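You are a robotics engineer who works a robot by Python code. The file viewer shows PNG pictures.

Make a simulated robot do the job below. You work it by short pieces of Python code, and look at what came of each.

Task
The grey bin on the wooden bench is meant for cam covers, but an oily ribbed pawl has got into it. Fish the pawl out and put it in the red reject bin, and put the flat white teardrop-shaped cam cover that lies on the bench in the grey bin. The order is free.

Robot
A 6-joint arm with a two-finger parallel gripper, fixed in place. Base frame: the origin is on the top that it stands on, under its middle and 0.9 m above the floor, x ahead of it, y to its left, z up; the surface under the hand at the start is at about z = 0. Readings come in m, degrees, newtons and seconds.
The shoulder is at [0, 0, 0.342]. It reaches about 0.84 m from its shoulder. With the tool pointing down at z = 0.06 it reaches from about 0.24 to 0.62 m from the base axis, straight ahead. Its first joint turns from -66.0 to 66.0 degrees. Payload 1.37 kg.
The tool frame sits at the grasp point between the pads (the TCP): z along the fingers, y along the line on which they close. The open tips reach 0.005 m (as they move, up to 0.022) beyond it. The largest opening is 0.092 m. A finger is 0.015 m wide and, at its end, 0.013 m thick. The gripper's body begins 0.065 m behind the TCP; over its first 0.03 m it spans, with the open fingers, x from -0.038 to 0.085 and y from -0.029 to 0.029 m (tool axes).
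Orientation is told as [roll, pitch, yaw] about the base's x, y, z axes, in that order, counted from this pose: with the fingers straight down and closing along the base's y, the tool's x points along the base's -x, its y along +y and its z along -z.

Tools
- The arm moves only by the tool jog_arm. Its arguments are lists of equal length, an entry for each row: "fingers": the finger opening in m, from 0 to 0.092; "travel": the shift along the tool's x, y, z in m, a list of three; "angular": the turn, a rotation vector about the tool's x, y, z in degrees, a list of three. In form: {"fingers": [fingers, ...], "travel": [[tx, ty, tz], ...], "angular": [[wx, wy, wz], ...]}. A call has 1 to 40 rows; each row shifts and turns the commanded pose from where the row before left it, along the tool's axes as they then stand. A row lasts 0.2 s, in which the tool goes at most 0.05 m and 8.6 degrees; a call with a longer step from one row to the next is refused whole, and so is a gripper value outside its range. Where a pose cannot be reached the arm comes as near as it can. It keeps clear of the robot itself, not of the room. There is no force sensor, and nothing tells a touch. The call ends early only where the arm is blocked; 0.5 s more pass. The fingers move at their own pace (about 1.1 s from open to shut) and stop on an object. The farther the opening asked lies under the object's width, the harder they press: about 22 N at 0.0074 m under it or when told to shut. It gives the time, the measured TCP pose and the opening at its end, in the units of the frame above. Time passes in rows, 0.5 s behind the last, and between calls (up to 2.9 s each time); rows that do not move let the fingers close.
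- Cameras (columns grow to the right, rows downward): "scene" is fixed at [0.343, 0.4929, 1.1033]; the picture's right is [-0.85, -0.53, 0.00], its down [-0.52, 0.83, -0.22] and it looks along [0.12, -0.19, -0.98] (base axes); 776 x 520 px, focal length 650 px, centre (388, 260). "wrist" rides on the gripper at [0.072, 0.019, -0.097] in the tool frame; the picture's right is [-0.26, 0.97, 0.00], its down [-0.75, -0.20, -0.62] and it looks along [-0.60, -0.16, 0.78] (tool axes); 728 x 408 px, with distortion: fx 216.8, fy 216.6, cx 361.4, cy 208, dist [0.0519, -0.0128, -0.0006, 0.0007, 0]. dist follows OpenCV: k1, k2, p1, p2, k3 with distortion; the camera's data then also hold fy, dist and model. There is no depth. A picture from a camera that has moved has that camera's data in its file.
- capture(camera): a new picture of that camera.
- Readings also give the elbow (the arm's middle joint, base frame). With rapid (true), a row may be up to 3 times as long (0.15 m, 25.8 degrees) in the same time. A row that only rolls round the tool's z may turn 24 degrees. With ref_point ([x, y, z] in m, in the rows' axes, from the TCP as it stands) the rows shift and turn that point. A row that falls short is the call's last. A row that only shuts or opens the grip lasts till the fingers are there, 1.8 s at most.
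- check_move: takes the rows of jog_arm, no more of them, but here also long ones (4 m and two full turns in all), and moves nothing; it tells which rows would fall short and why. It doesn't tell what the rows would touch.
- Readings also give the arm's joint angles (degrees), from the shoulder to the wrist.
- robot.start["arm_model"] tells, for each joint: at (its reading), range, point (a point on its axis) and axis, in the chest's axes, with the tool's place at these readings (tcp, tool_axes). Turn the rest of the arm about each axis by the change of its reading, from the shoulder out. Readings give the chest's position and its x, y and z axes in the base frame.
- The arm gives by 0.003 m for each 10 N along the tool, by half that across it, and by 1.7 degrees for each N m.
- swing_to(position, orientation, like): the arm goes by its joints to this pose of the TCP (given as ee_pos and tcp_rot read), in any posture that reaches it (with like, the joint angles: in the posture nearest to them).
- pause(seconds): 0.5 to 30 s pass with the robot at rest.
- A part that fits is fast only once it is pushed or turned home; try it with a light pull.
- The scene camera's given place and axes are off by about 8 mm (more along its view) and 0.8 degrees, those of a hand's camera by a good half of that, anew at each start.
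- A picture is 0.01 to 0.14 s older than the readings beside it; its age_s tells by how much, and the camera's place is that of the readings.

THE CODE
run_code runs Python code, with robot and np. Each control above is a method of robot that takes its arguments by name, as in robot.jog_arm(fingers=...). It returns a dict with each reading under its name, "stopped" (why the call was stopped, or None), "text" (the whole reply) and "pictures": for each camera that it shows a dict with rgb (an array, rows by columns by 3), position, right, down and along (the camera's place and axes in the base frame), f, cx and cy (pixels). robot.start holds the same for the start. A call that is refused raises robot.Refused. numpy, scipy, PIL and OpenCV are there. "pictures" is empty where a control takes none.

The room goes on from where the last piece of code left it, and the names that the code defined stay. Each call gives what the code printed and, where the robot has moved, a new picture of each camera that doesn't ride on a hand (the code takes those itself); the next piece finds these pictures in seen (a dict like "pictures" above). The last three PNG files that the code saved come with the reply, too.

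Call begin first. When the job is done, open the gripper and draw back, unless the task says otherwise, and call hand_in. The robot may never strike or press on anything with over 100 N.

Request:
begin()

```text
The code runs in /workdir/runs/start0.
t: 0.0
ee_pos: [0.3785, -0.0432, 0.3828]
tcp_rot: [0.0, 0.0, 0.0]
width: 0.0921
joint angles: [6.5, 14.2, 0.0, 103.9, 0.0, 61.9, -6.5]
elbow: [0.1172, -0.0137, 0.6798]
chest position: [0.0003, -0.0008, 0.3424]
chest axes: [[1.0, 0.0, 0.0], [0.0, 1.0, 0.0], [0.0, 0.0, 1.0]]
at 0 s; pictures: scene
```

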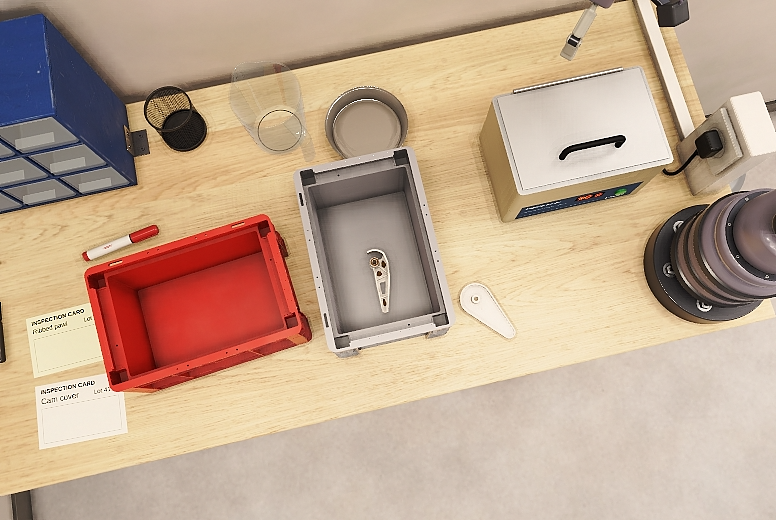

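```python
import pprint
s=robot.start
for k,v in s.items():
    if k!='pictures': print(k, v)
for k,p in s['pictures'].items():
    print(k,{a:(b if a!='rgb' else b.shape) for a,b in p.items()})
from PIL import Image
r=robot.capture(camera='wrist')
print(r['text'])
p=r['pictures']['wrist']
print({a:(b if a!='rgb' else b.shape) for a,b in p.items()})
Image.fromarray(p['rgb']).resize((1456,816),Image.LANCZOS).save('w.png')
Image.fromarray(s['pictures']['scene']['rgb']).crop((280,130,560,380)).resize((1120,1000),Image.LANCZOS).save('s.png')
```

```text
stopped None
text t: 0.0
ee_pos: [0.3785, -0.0432, 0.3828]
tcp_rot: [0.0, 0.0, 0.0]
width: 0.0921
joint angles: [6.5, 14.2, 0.0, 103.9, 0.0, 61.9, -6.5]
elbow: [0.1172, -0.0137, 0.6798]
chest position: [0.0003, -0.0008, 0.3424]
chest axes: [[1.0, 0.0, 0.0], [0.0, 1.0, 0.0], [0.0, 0.0, 1.0]]
t 0.0
ee_pos [0.3785, -0.0432, 0.3828]
tcp_rot [0.0, 0.0, 0.0]
width 0.0921
joint angles [6.5, 14.2, 0.0, 103.9, 0.0, 61.9, -6.5]
elbow [0.1172, -0.0137, 0.6798]
chest position [0.0003, -0.0008, 0.3424]
chest axes [[1.0, 0.0, 0.0], [0.0, 1.0, 0.0], [0.0, 0.0, 1.0]]
arm_model {'at': [6.46, 14.21, 0.0, 103.86, 0.0, 61.93, -6.46], 'range': [[-64.0, 64.0], [-84.0, 118.0], [0.0, 0.0], [2.0, 147.0], [-164.0, 164.0], [-115.0, 115.0], [-172.0, 172.0]], 'point': [[0.0, 0.0, -0.122], [0.0, 0.0, 0.0], [0.0262, -0.003, 0.1042], [0.1168, -0.0132, 0.34], [0.2101, -0.0238, 0.3245], [0.3779, -0.0428, 0.2343], [0.3779, -0.0428, 0.1663]], 'axis': [[0.0, 0.0, -1.0], [0.1126, 0.9936, 0.0], [0.0, 0.0, 0.0], [0.1126, 0.9936, 0.0], [0.8767, -0.0993, -0.4706], [0.1125, 0.9936, 0.0], [-0.0001, 0.0, -1.0]], 'slides': [False, False, False, False, False, False, False], 'tcp': [0.3779, -0.0428, 0.0403], 'tool_axes': [[-1.0, 0.0, 0.0001], [0.0, 1.0, 0.0], [-0.0001, 0.0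, -1.0]]}
scene {'position': array([0.343 , 0.4929, 1.1033]), 'right': array([-0.8464, -0.5325,  0.    ]), 'down': array([-0.5196,  0.8259, -0.219 ]), 'along': array([ 0.1166, -0.1854, -0.9757]), 'f': 649.9, 'cx': 388.0, 'cy': 260.0, 'age_s': 0.098, 'rgb': (520, 776, 3)}
wrist {'position': array([ 0.3063, -0.0226,  0.4797]), 'right': array([ 2.614e-01,  9.653e-01, -6.000e-04]), 'down': array([ 0.7523, -0.2034,  0.6266]), 'along': array([ 0.6047, -0.1643, -0.7794]), 'f': 216.8, 'cx': 361.4, 'cy': 208.0, 'fy': 216.6, 'dist': array([ 0.0519, -0.0128, -0.0006,  0.0007,  0.    ]), 'model': 'radial', 'age_s': 0.095, 'rgb': (408, 728, 3)}
taken
{'position': array([ 0.3063, -0.0226,  0.4797]), 'right': array([ 2.614e-01,  9.653e-01, -6.000e-04]), 'down': array([ 0.7523, -0.2034,  0.6266]), 'along': array([ 0.6047, -0.1643, -0.7794]), 'f': 216.8, 'cx': 361.4, 'cy': 208.0, 'fy': 216.6, 'dist': array([ 0.0519, -0.0128, -0.0006,  0.0007,  0.    ]), 'model': 'radial', 'age_s': 0.095, 'rgb': (408, 728, 3)}
at 0 s; pictures: w.png, s.png
```

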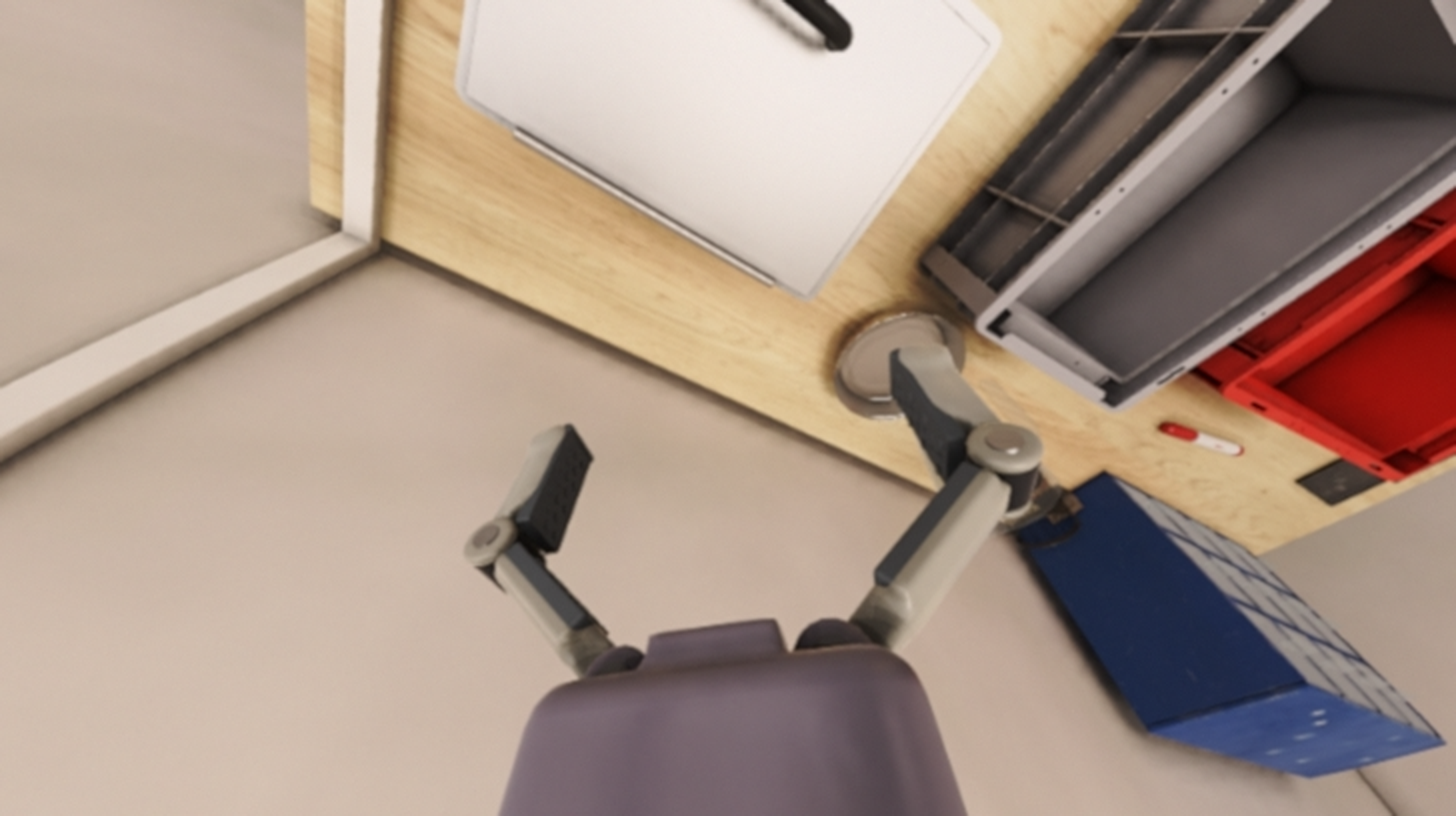

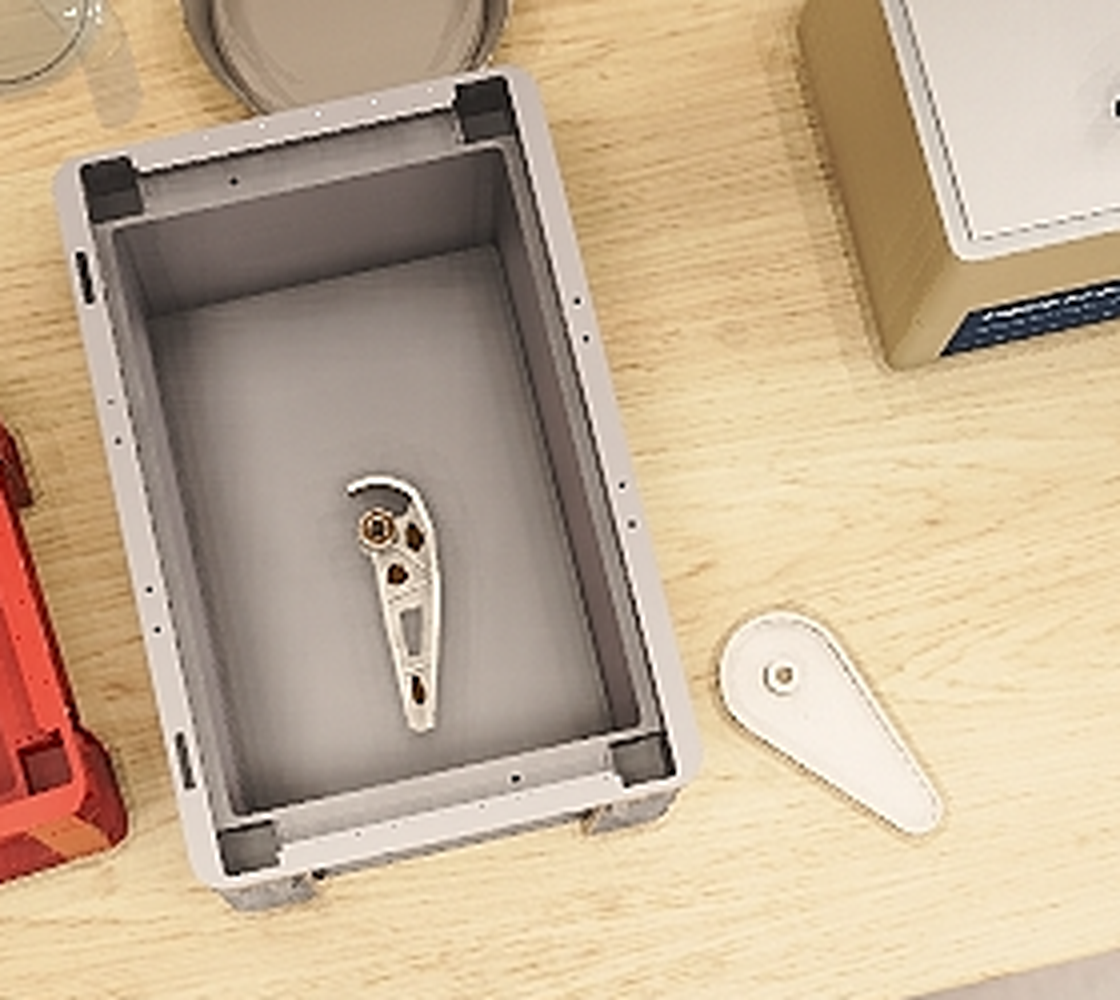

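```python
import cv2
from scipy.spatial.transform import Rotation as Rot
def ray(p,u,v):
    if 'dist' in p:
        K=np.array([[p['f'],0,p['cx']],[0,p['fy'],p['cy']],[0,0,1.]])
        x,y=cv2.undistortPointsIter(np.array([[[u,v]]],float),K,np.array(p['dist']),None,None,(3,100,1e-9))[0,0]
    else:
        x,y=(u-p['cx'])/p['f'],(v-p['cy'])/p['f']
    d=x*np.array(p['right'])+y*np.array(p['down'])+np.array(p['along'])
    return np.array(p['position']),d/np.linalg.norm(d)
def bp(p,u,v,z=0):
    o,d=ray(p,u,v); return o+d*(z-o[2])/d[2]
def proj(p,X):
    X=np.atleast_2d(X)-np.array(p['position'])
    c=np.stack([X@p['right'],X@p['down'],X@p['along']],1)
    if 'dist' in p:
        K=np.array([[p['f'],0,p['cx']],[0,p['fy'],p['cy']],[0,0,1.]])
        return cv2.projectPoints(c,np.zeros(3),np.zeros(3),K,np.array(p['dist']))[0][:,0]
    return np.stack([c[:,0]/c[:,2]*p['f']+p['cx'],c[:,1]/c[:,2]*p['f']+p['cy']],1)
S0=robot.start['pictures']['scene']
np.set_printoptions(precision=4,suppress=True)
def c(u,v): return 280+u/4-0.375,130+v/4-0.375
for n,(u,v),z in [('pawl boss',c(377,527),0.01),('pawl tip',c(422,728),0.01),('pawl hook',c(385,480),0.01),('cover boss',c(782,676),0),('cover tip',c(925,825),0),('cover head',c(745,625),0),
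   ('floor c1',c(148,320),0.005),('floor c2',c(495,247),0.005)]:
    print(n,bp(S0,u,v,z))
for z in (0.1,0.12,0.147):
    print(z)
    for n,(u,v) in [('g1',c(52,165)),('g2',c(530,62)),('g3',c(705,775)),('g4',c(200,892)),('r1',(84,269)),('r2',(268,213)),('r3',(303,332)),('r4',(112,393))]:
        print(n,bp(S0,u,v,z))
print('base',bp(S0,700,265,0))
```

```text
pawl boss [0.493  0.3002 0.01  ]
pawl tip [0.43   0.3636 0.01  ]
pawl hook [0.5012 0.2808 0.01  ]
cover boss [0.312  0.2611 0.    ]
cover tip [0.2283 0.2839 0.    ]
cover head [0.3368 0.2505 0.    ]
floor c1 [0.6292 0.2742 0.005 ]
floor c2 [0.5176 0.1641 0.005 ]
0.1
g1 [0.6741 0.2589 0.1   ]
g2 [0.5326 0.1169 0.1   ]
g3 [0.3204 0.3314 0.1   ]
g4 [0.4611 0.4731 0.1   ]
r1 [0.861  0.5699 0.1   ]
r2 [0.6675 0.3395 0.1   ]
r3 [0.5133 0.4686 0.1   ]
r4 [0.7065 0.6991 0.1   ]
0.12
g1 [0.6675 0.2636 0.12  ]
g2 [0.5288 0.1244 0.12  ]
g3 [0.3208 0.3346 0.12  ]
g4 [0.4588 0.4735 0.12  ]
r1 [0.8507 0.5684 0.12  ]
r2 [0.661  0.3425 0.12  ]
r3 [0.5099 0.469  0.12  ]
r4 [0.6992 0.695  0.12  ]
0.147
g1 [0.6586 0.2699 0.147 ]
g2 [0.5237 0.1345 0.147 ]
g3 [0.3215 0.339  0.147 ]
g4 [0.4556 0.474  0.147 ]
r1 [0.8367 0.5663 0.147 ]
r2 [0.6523 0.3466 0.147 ]
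r3 [0.5053 0.4697 0.147 ]
r4 [0.6895 0.6895 0.147 ]
base [0.0114 0.0022 0.    ]
at 0 s; pictures: none, as the robot has not moved
```

```python
R0=np.diag([-1.,1,-1])
def Rrpy(rpy): return Rot.from_euler('xyz',rpy,degrees=True).as_matrix()@R0
def rpyR(R): return Rot.from_matrix(R@R0.T).as_euler('xyz',degrees=True)
class St: pass
st=St(); st.p=np.array(robot.start['ee_pos']); st.R=Rrpy(robot.start['tcp_rot']); st.w=0.092; st.last=robot.start
def rows_to(p0,Ra,p1,Rb,w,step=0.03,astep=6.):
    rv=Rot.from_matrix(Ra.T@Rb).as_rotvec()
    n=int(max(1,np.ceil(np.linalg.norm(p1-p0)/step),np.ceil(np.degrees(np.linalg.norm(rv))/astep)))
    F,T,A=[],[],[]; R=Ra.copy(); dR=Rot.from_rotvec(rv/n).as_matrix()
    for i in range(n):
        F.append(float(w)); T.append((R.T@(p1-p0)/n).tolist()); A.append(np.degrees(rv/n).tolist()); R=R@dR
    return F,T,A
def show(r):
    print('t',r['t'],'pos',r['ee_pos'],'rot',r['tcp_rot'],'w',r['width'],'q',r['joint angles'],'stopped',r['stopped'])
def move(p=None,R=None,w=None,step=0.03,astep=6.,check=False,quiet=False):
    p=st.p if p is None else np.array(p,float); R=st.R if R is None else R; w=st.w if w is None else w
    F,T,A=rows_to(st.p,st.R,p,R,w,step,astep)
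    if check:
        return robot.check_move(fingers=F,travel=T,angular=A)['text']
    for i in range(0,len(F),40):
        r=robot.jog_arm(fingers=F[i:i+40],travel=T[i:i+40],angular=A[i:i+40])
        st.last=r
        if r['stopped']:
            print('STOPPED',r['text']); st.p=np.array(r['ee_pos']); st.R=Rrpy(r['tcp_rot']); st.w=w; return r
    st.p=p.copy(); st.R=R.copy(); st.w=w
    if not quiet: show(r)
    e=np.linalg.norm(np.array(r['ee_pos'])-p)
    if e>0.004: print('pos err',np.array(r['ee_pos'])-p, r['text'])
    return r
W=[]
def wr(name='w.png',scale=2,crop=None):
    p=robot.capture(camera='wrist')['pictures']['wrist']; p['tcp']=np.array(st.last['ee_pos']); p['R']=Rrpy(st.last['tcp_rot']); W.append(p)
    im=Image.fromarray(p['rgb'])
    if crop: im=im.crop(crop)
    im.resize((im.width*scale,im.height*scale),Image.LANCZOS).save(name); print('wrist idx',len(W)-1); return p
def Rtool(yaw,az=0,tilt=0):
    # tool with given yaw, then leaned so that the fingers point toward azimuth az by tilt degrees
    a=np.radians(az); ax=np.array([np.sin(a),-np.cos(a),0])
    return Rot.from_rotvec(ax*np.radians(tilt)).as_matrix()@Rrpy([0,0,yaw])
tp=[0.33,0.22,0.33]; tR=Rtool(45,45+180,20)
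print(tR[:,2])
print(move(tp,tR,check=True))
move(tp,tR)
wr()
```

```text
[-0.2418 -0.2418 -0.9397]
every row is in reach
t 2.5 pos [0.3309, 0.221, 0.3297] rot [-0.1, 19.9, 44.7] w 0.0921 q [-35.3, 30.4, 0.0, 91.7, -3.4, 77.6, -8.2] stopped None
wrist idx 0
at 2 s; pictures: scene, w.png
```

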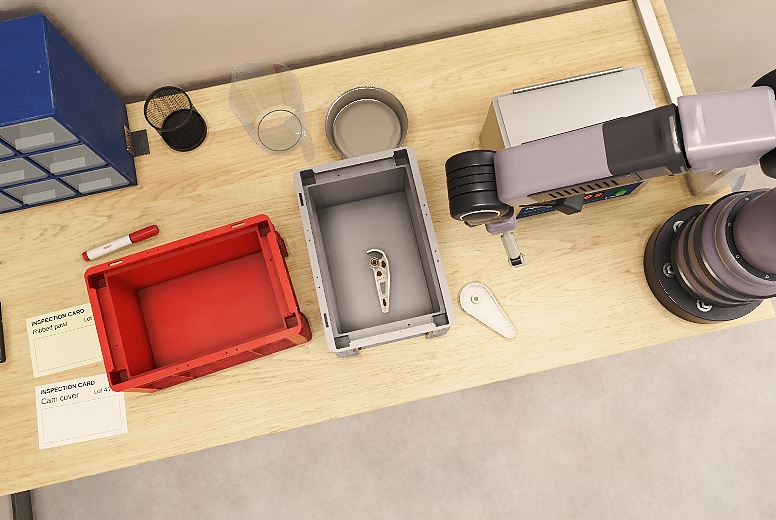

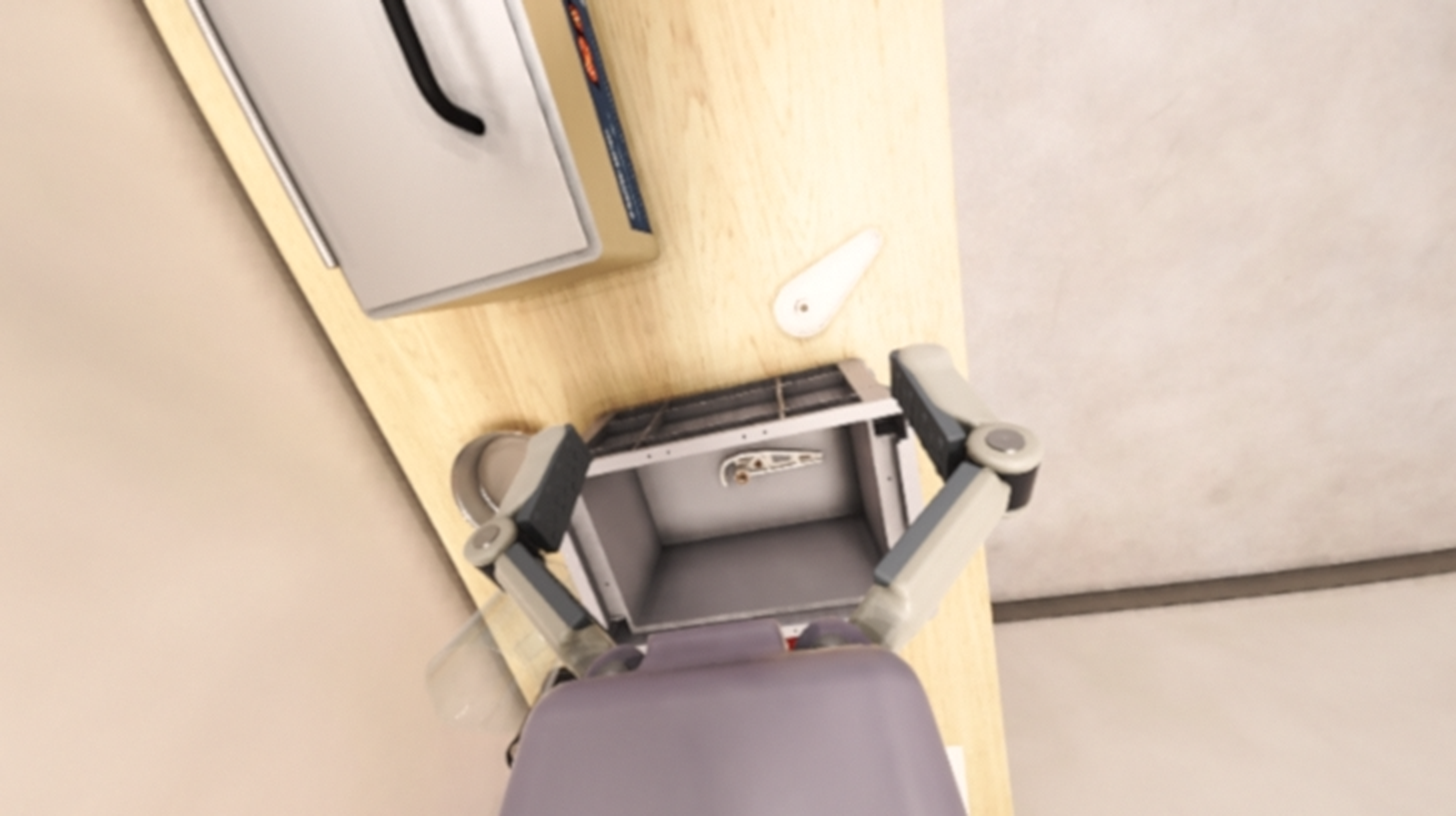

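```python
def tri(obs):
    A=np.zeros((3,3)); b=np.zeros(3); rs=[]
    for p,u,v in obs:
        o,d=ray(p,u,v); M=np.eye(3)-np.outer(d,d); A+=M; b+=M@o; rs.append((o,M))
    X=np.linalg.solve(A,b); return X,[round(float(np.linalg.norm(M@(X-o))),4) for o,M in rs]
def h(u,v,s=2,x0=0,y0=0): return x0+(u+.5)/s-.5,y0+(v+.5)/s-.5
print('cover boss',tri([(S0,*c(782,676)),(W[0],*h(803,307))]))
print('pawl boss',tri([(S0,*c(377,527)),(W[0],*h(742,477))]))
print('hole',tri([(S0,*c(631,524)),(W[0],*h(764,433))]))
print('hole',tri([(S0,*c(577,301)),(W[0],*h(650,456))]))
tp=[0.45,0.30,0.27]; tR=Rtool(45,45+180,15)
print(move(tp,tR,check=True))
move(tp,tR)
wr()
```

```text
cover boss (array([0.3105, 0.2628, 0.0063]), [0.0017, 0.0017])
pawl boss (array([0.4896, 0.3041, 0.0276]), [0.0012, 0.0012])
hole (array([0.3934, 0.2726, 0.1469]), [0.0004, 0.0004])
hole (array([0.4565, 0.2089, 0.1473]), [0.0006, 0.0006])
every row is in reach
t 4.2 pos [0.4493, 0.2998, 0.269] rot [-0.3, 15.2, 45.0] w 0.0921 q [-34.8, 55.8, 0.0, 53.0, -2.9, 86.1, -9.6] stopped None
wrist idx 1
at 4 s; pictures: scene, w.png
```

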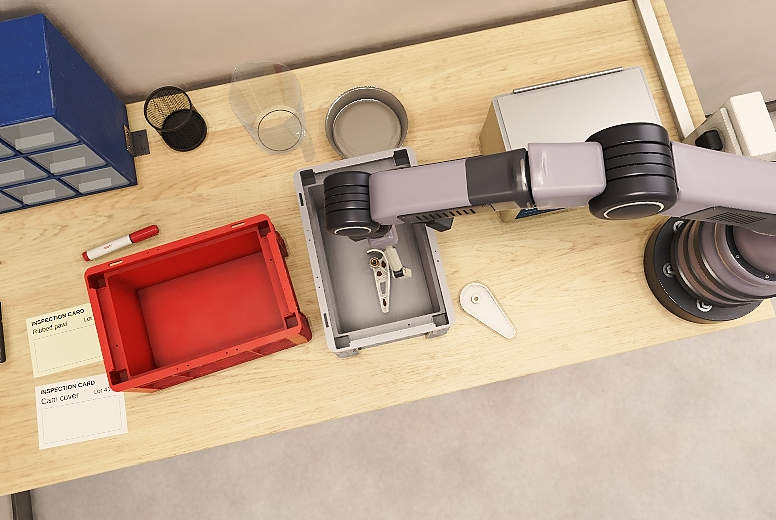

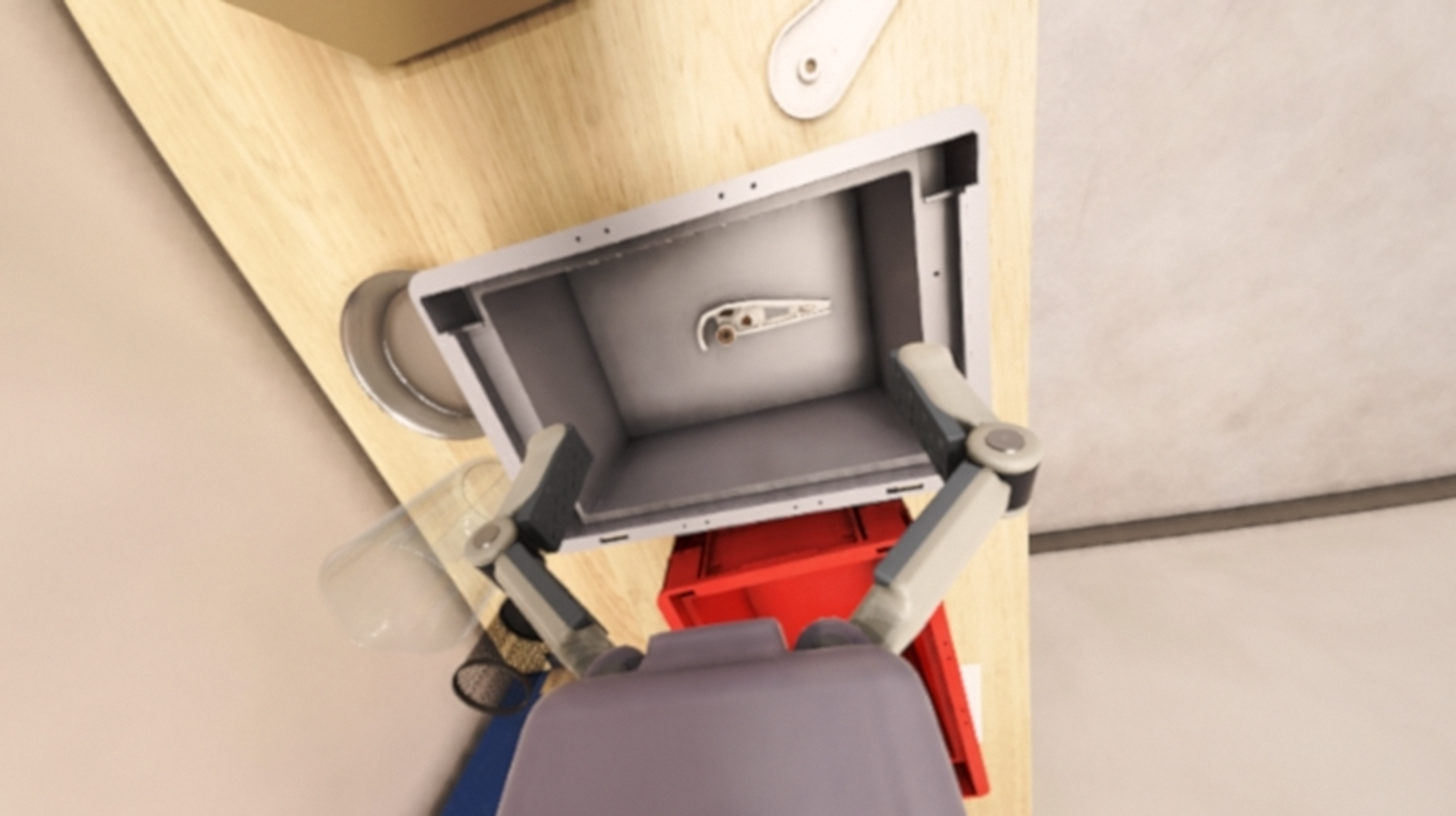

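```python
print('pawl boss',tri([(S0,*c(377,527)),(W[0],*h(742,477)),(W[1],*h(726,335))]))
print('cover boss',tri([(S0,*c(782,676)),(W[0],*h(803,307)),(W[1],*h(811,66))]))
print('hole',tri([(S0,*c(631,524)),(W[0],*h(764,433)),(W[1],*h(753,186))]))
print('hole',tri([(S0,*c(577,301)),(W[0],*h(650,456)),(W[1],*h(578,239))]))
tp=[0.48,0.315,0.22]; tR=Rtool(135)
print(move(tp,tR,check=True))
move(tp,tR)
wr()
```

```text
pawl boss (array([0.4897, 0.3046, 0.0279]), [0.0014, 0.0012, 0.001])
cover boss (array([0.3101, 0.2633, 0.0104]), [0.0023, 0.0016, 0.0011])
hole (array([0.3936, 0.2728, 0.1465]), [0.0006, 0.0004, 0.0004])
hole (array([0.4574, 0.2087, 0.1466]), [0.0007, 0.001, 0.0012])
every row is in reach
t 7.8 pos [0.4791, 0.3154, 0.219] rot [-0.1, 0.2, 135.0] w 0.0921 q [-33.4, 55.1, 0.0, 63.7, -0.2, 61.0, -101.5] stopped None
wrist idx 2
at 8 s; pictures: scene, w.png
```

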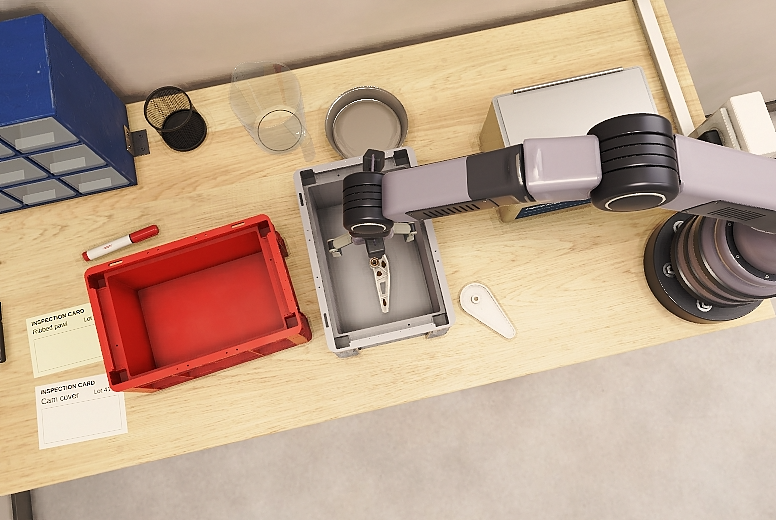

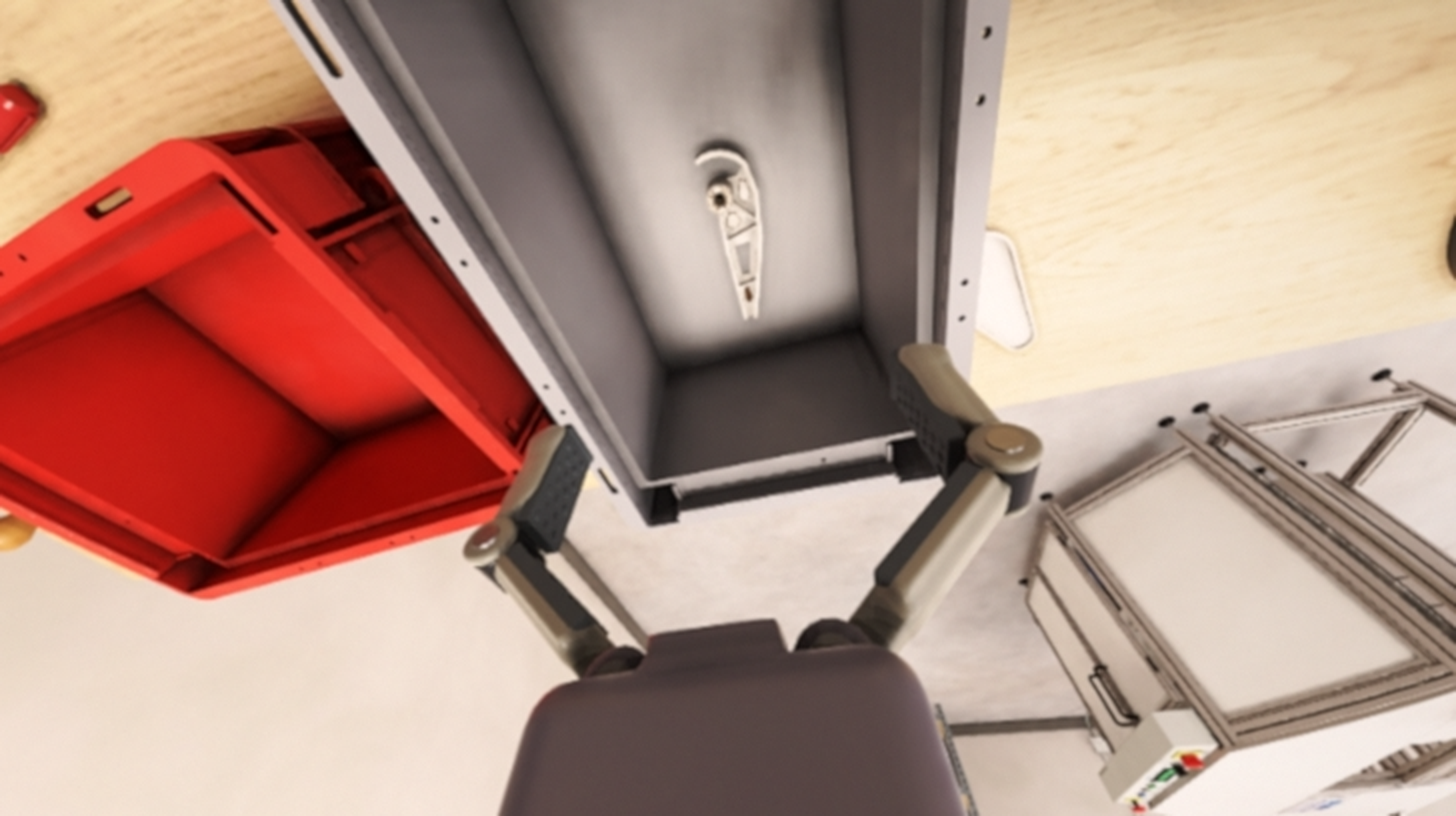

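```python
move(w=0.06)
move([0.475,0.32,0.11],step=0.02)
p=wr()
Image.fromarray(p['rgb']).crop((300,60,460,260)).resize((960,1200),Image.BICUBIC).save('z.png')
```

```text
t 8.8 pos [0.4791, 0.3153, 0.2189] rot [-0.1, 0.2, 134.9] w 0.06 q [-33.4, 55.1, 0.0, 63.7, -0.2, 61.0, -101.5] stopped None
t 10.5 pos [0.4738, 0.3207, 0.1092] rot [0.0, 0.2, 134.9] w 0.06 q [-34.1, 65.4, 0.0, 65.2, -0.2, 49.2, -100.7] stopped None
wrist idx 3
at 10 s; pictures: scene, w.png, z.png
```

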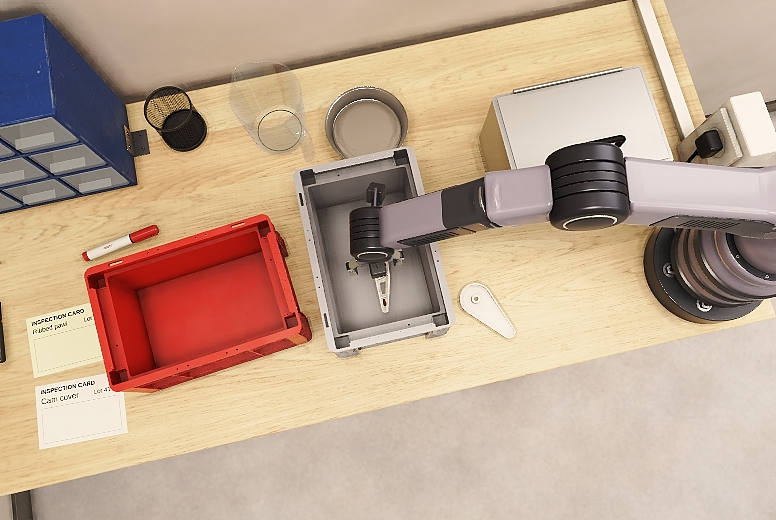

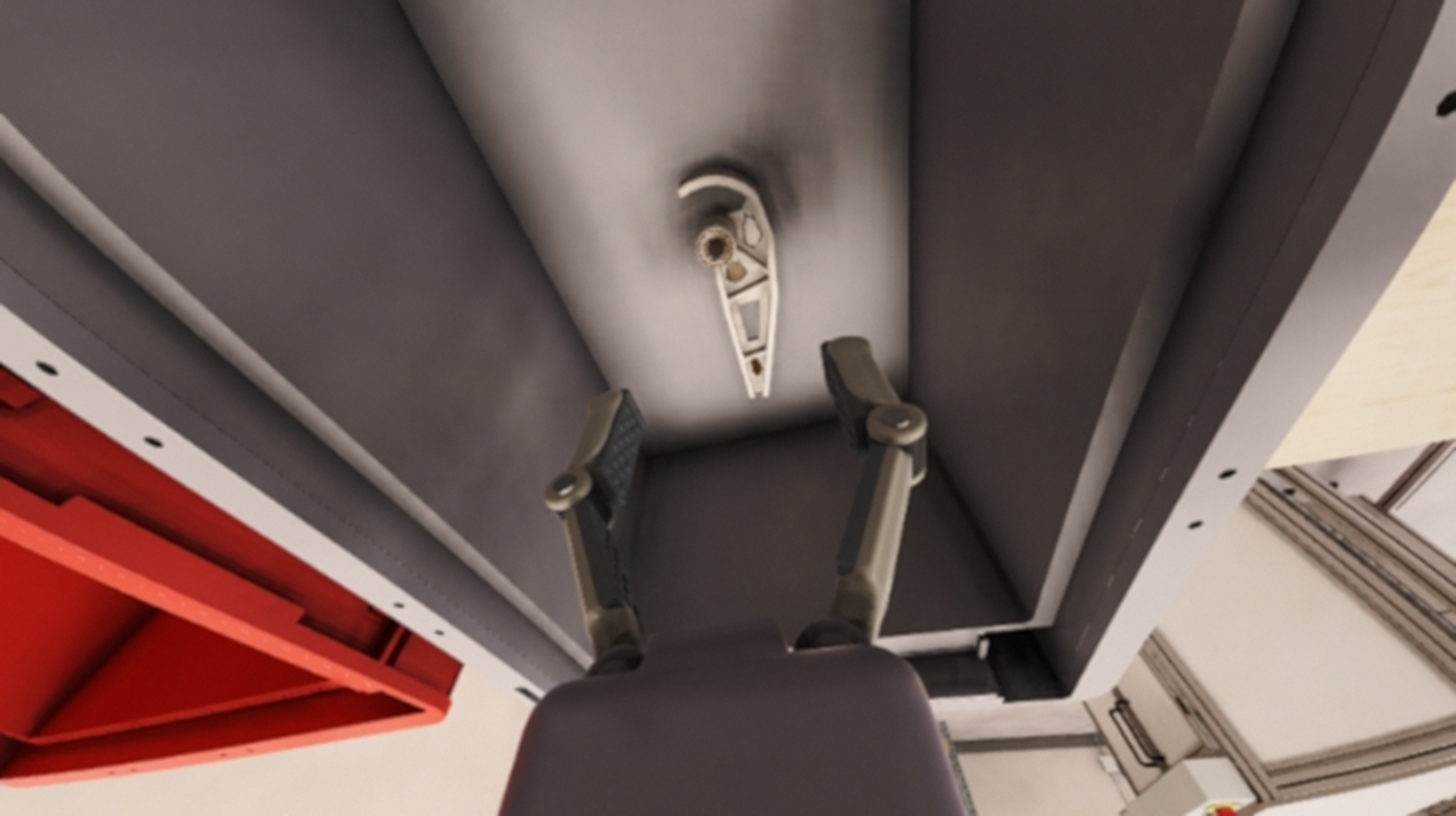

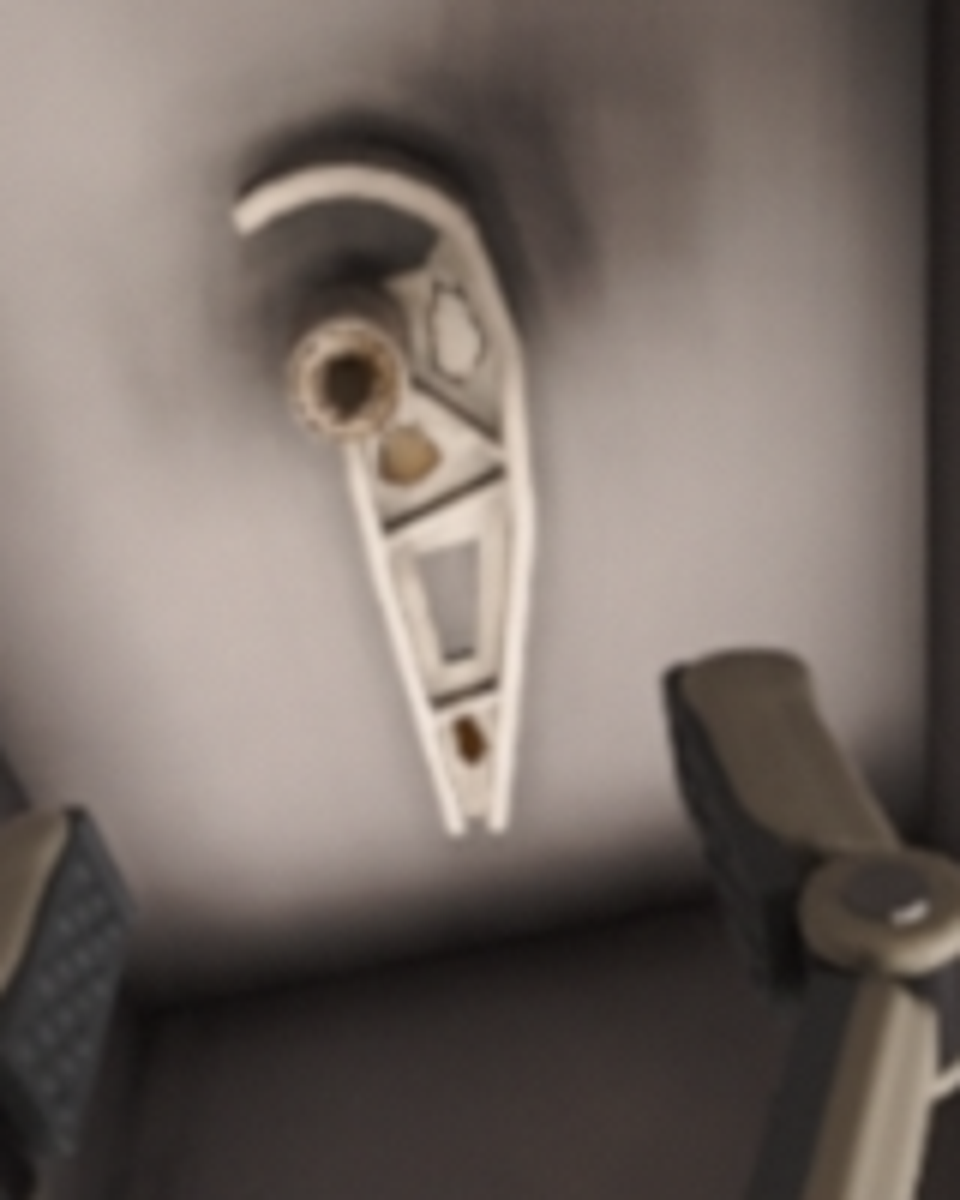

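```python
from scipy.optimize import least_squares
z6=lambda u,v:h(u,v,6,300,60)
feat={
'boss':[('S',c(377,527)),(0,h(742,477)),(1,h(726,335)),(2,h(719,199)),(3,z6(346,378))],
'hook':[('S',c(350,490)),(1,h(704,349)),(2,h(697,163)),(3,z6(238,222))],
'tail':[('S',c(423,728)),(0,h(823,457)),(1,h(830,306)),(2,h(750,318)),(3,z6(478,830))],
'A':[('S',c(631,524)),(0,h(764,433)),(1,h(753,186)),(2,h(962,318)),(3,h(1194,524))],
'B':[('S',c(622,485)),(0,h(744,436)),(1,h(721,196)),(2,h(964,283)),(3,h(1228,474))],
'C':[('S',c(586,338)),(0,h(668,453)),(1,h(607,231)),(2,h(981,100)),(3,h(1448,103))],
'D':[('S',c(577,301)),(0,h(650,456)),(1,h(578,239)),(2,h(987,32))],
'E':[('S',c(110,401)),(1,h(684,526)),(2,h(434,219)),(3,h(47,368))],
'F':[('S',c(118,440)),(1,h(707,522)),(2,h(464,263)),(3,h(153,441))],
'G':[('S',c(149,589)),(1,h(795,507)),(2,h(546,386)),(3,h(399,605))],
'H':[('S',c(157,629)),(1,h(820,502)),(2,h(563,412)),(3,h(439,632))],
'f1':[(0,h(864,516)),(1,h(880,385)),(2,h(665,368)),(3,h(648,458))],
'f3':[('S',c(148,320)),(0,h(663,546)),(1,h(628,438))],
'cb':[('S',c(782,676)),(0,h(803,307)),(1,h(811,66))],
}
cal=np.zeros(12)
def fix(p,x=None,extra=None):
    x=cal if x is None else x
    q=dict(p)
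    if 'dist' in p:
        R=p['R']; dR=R@Rot.from_rotvec(x[3:6]).as_matrix()@R.T; q['position']=p['position']+R@x[:3]
    else:
        dR=Rot.from_rotvec(x[9:12]).as_matrix(); q['position']=p['position']+x[6:9]
    if extra is not None:
        dR=Rot.from_rotvec(extra[3:]).as_matrix()@dR; q['position']=q['position']+extra[:3]
    for k in('right','down','along'): q[k]=dR@p[k]
    return q
def BA():
    global cal
    names=list(feat); cam=lambda i:S0 if i=='S' else W[i]
    X0=np.array([tri([(cam(i),*uv) for i,uv in feat[n]])[0] for n in names]); nW=len(W)
    def res(x):
        ex=x[12:12+6*nW].reshape(-1,6); X=x[12+6*nW:].reshape(-1,3)
        cs={i:fix(W[i],x,ex[i]) for i in range(nW)}; cs['S']=fix(S0,x)
        r=[x[:3]/0.003,x[3:6]/0.006,x[6:9]/0.007,x[9:12]/0.01,(ex[:,:3]/0.0004).ravel(),(ex[:,3:]/0.0015).ravel()]
        for n,P in zip(names,X):
            for i,uv in feat[n]: r.append((proj(cs[i],P)[0]-uv)/(1.5 if n[0]=='f' else 0.5))
        return np.concatenate(r)
    s=least_squares(res,np.r_[np.zeros(12+6*nW),X0.ravel()],loss='soft_l1',x_scale=0.001)
    cal=s.x[:12]; print('cal',cal,'rms',np.sqrt(np.mean(s.fun**2)))
    return dict(zip(names,s.x[12+6*nW:].reshape(-1,3)))
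P=BA()
for n in P: print(n,P[n])
p=fix(W[3])
for n,uv in [('R shoulder',(468,215)),('R1',(522,360)),('R2',(535,530)),('R tail',(505,830)),('L tail',(450,832)),('L mid',(372,570)),('L top',(345,450))]:
    print(n,bp(p,*z6(*uv),P['tail'][2]))
print('boss L/R',bp(p,*z6(288,380),P['boss'][2]),bp(p,*z6(405,372),P['boss'][2]))
```

```text
cal [ 0.0058  0.      0.002  -0.0016 -0.0105  0.0029 -0.0035 -0.0015  0.0186
  0.0046  0.0008  0.0033] rms 0.5279026863924732
boss [0.4894 0.3042 0.0251]
hook [0.5098 0.2953 0.0208]
tail [0.4275 0.3664 0.0125]
A [0.3911 0.2708 0.146 ]
B [0.4021 0.2596 0.1461]
C [0.4446 0.2175 0.146 ]
D [0.4558 0.206  0.1452]
E [0.5875 0.338  0.1455]
F [0.5761 0.3491 0.1457]
G [0.5336 0.3913 0.1459]
H [0.5224 0.4027 0.1459]
f1 [0.4619 0.4452 0.0081]
f3 [0.6293 0.2753 0.0106]
cb [0.3075 0.2626 0.0087]
R shoulder [0.4833 0.2819 0.0125]
R1 [0.4668 0.2936 0.0125]
R2 [0.4509 0.3136 0.0125]
R tail [0.423  0.3643 0.0125]
L tail [0.4316 0.3696 0.0125]
L mid [0.4696 0.3318 0.0125]
L top [0.4825 0.3172 0.0125]
boss L/R [0.4958 0.3086 0.0251] [0.4826 0.2999 0.0251]
at 10 s; pictures: none, as the robot has not moved
```

```python
move([0.478,0.316,0.105],Rtool(45),astep=7)
p=wr('a.png')
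move([0.47,0.325,0.105],Rtool(-45),astep=7)
p=wr('b.png')
def crop_at(p,X,half=80,s=6):
    u,v=proj(fix(p),X)[0]; x0,y0=int(u-half),int(v-half)
    print('crop origin',x0,y0)
    return Image.fromarray(p['rgb']).crop((x0,y0,x0+2*half,y0+2*half)).resize((2*half*s,2*half*s),Image.BICUBIC)
a=crop_at(W[4],[0.467,0.323,0.015]); b=crop_at(W[5],[0.467,0.323,0.015])
im=Image.new('RGB',(1920,960)); im.paste(a,(0,0)); im.paste(b,(960,0)); im.save('z.png')
```

```text
t 13.5 pos [0.4778, 0.3163, 0.1052] rot [0.1, -0.1, 45.0] w 0.06 q [-33.5, 66.0, 0.0, 65.0, 0.0, 48.9, -11.5] stopped None
wrist idx 4
t 16.5 pos [0.4701, 0.3244, 0.1051] rot [-0.3, -0.1, -44.8] w 0.06 q [-34.8, 65.9, 0.0, 65.2, -0.2, 49.0, 79.8] stopped None
wrist idx 5
crop origin 294 58
crop origin 278 66
at 17 s; pictures: scene, a.png, b.png, z.png
```

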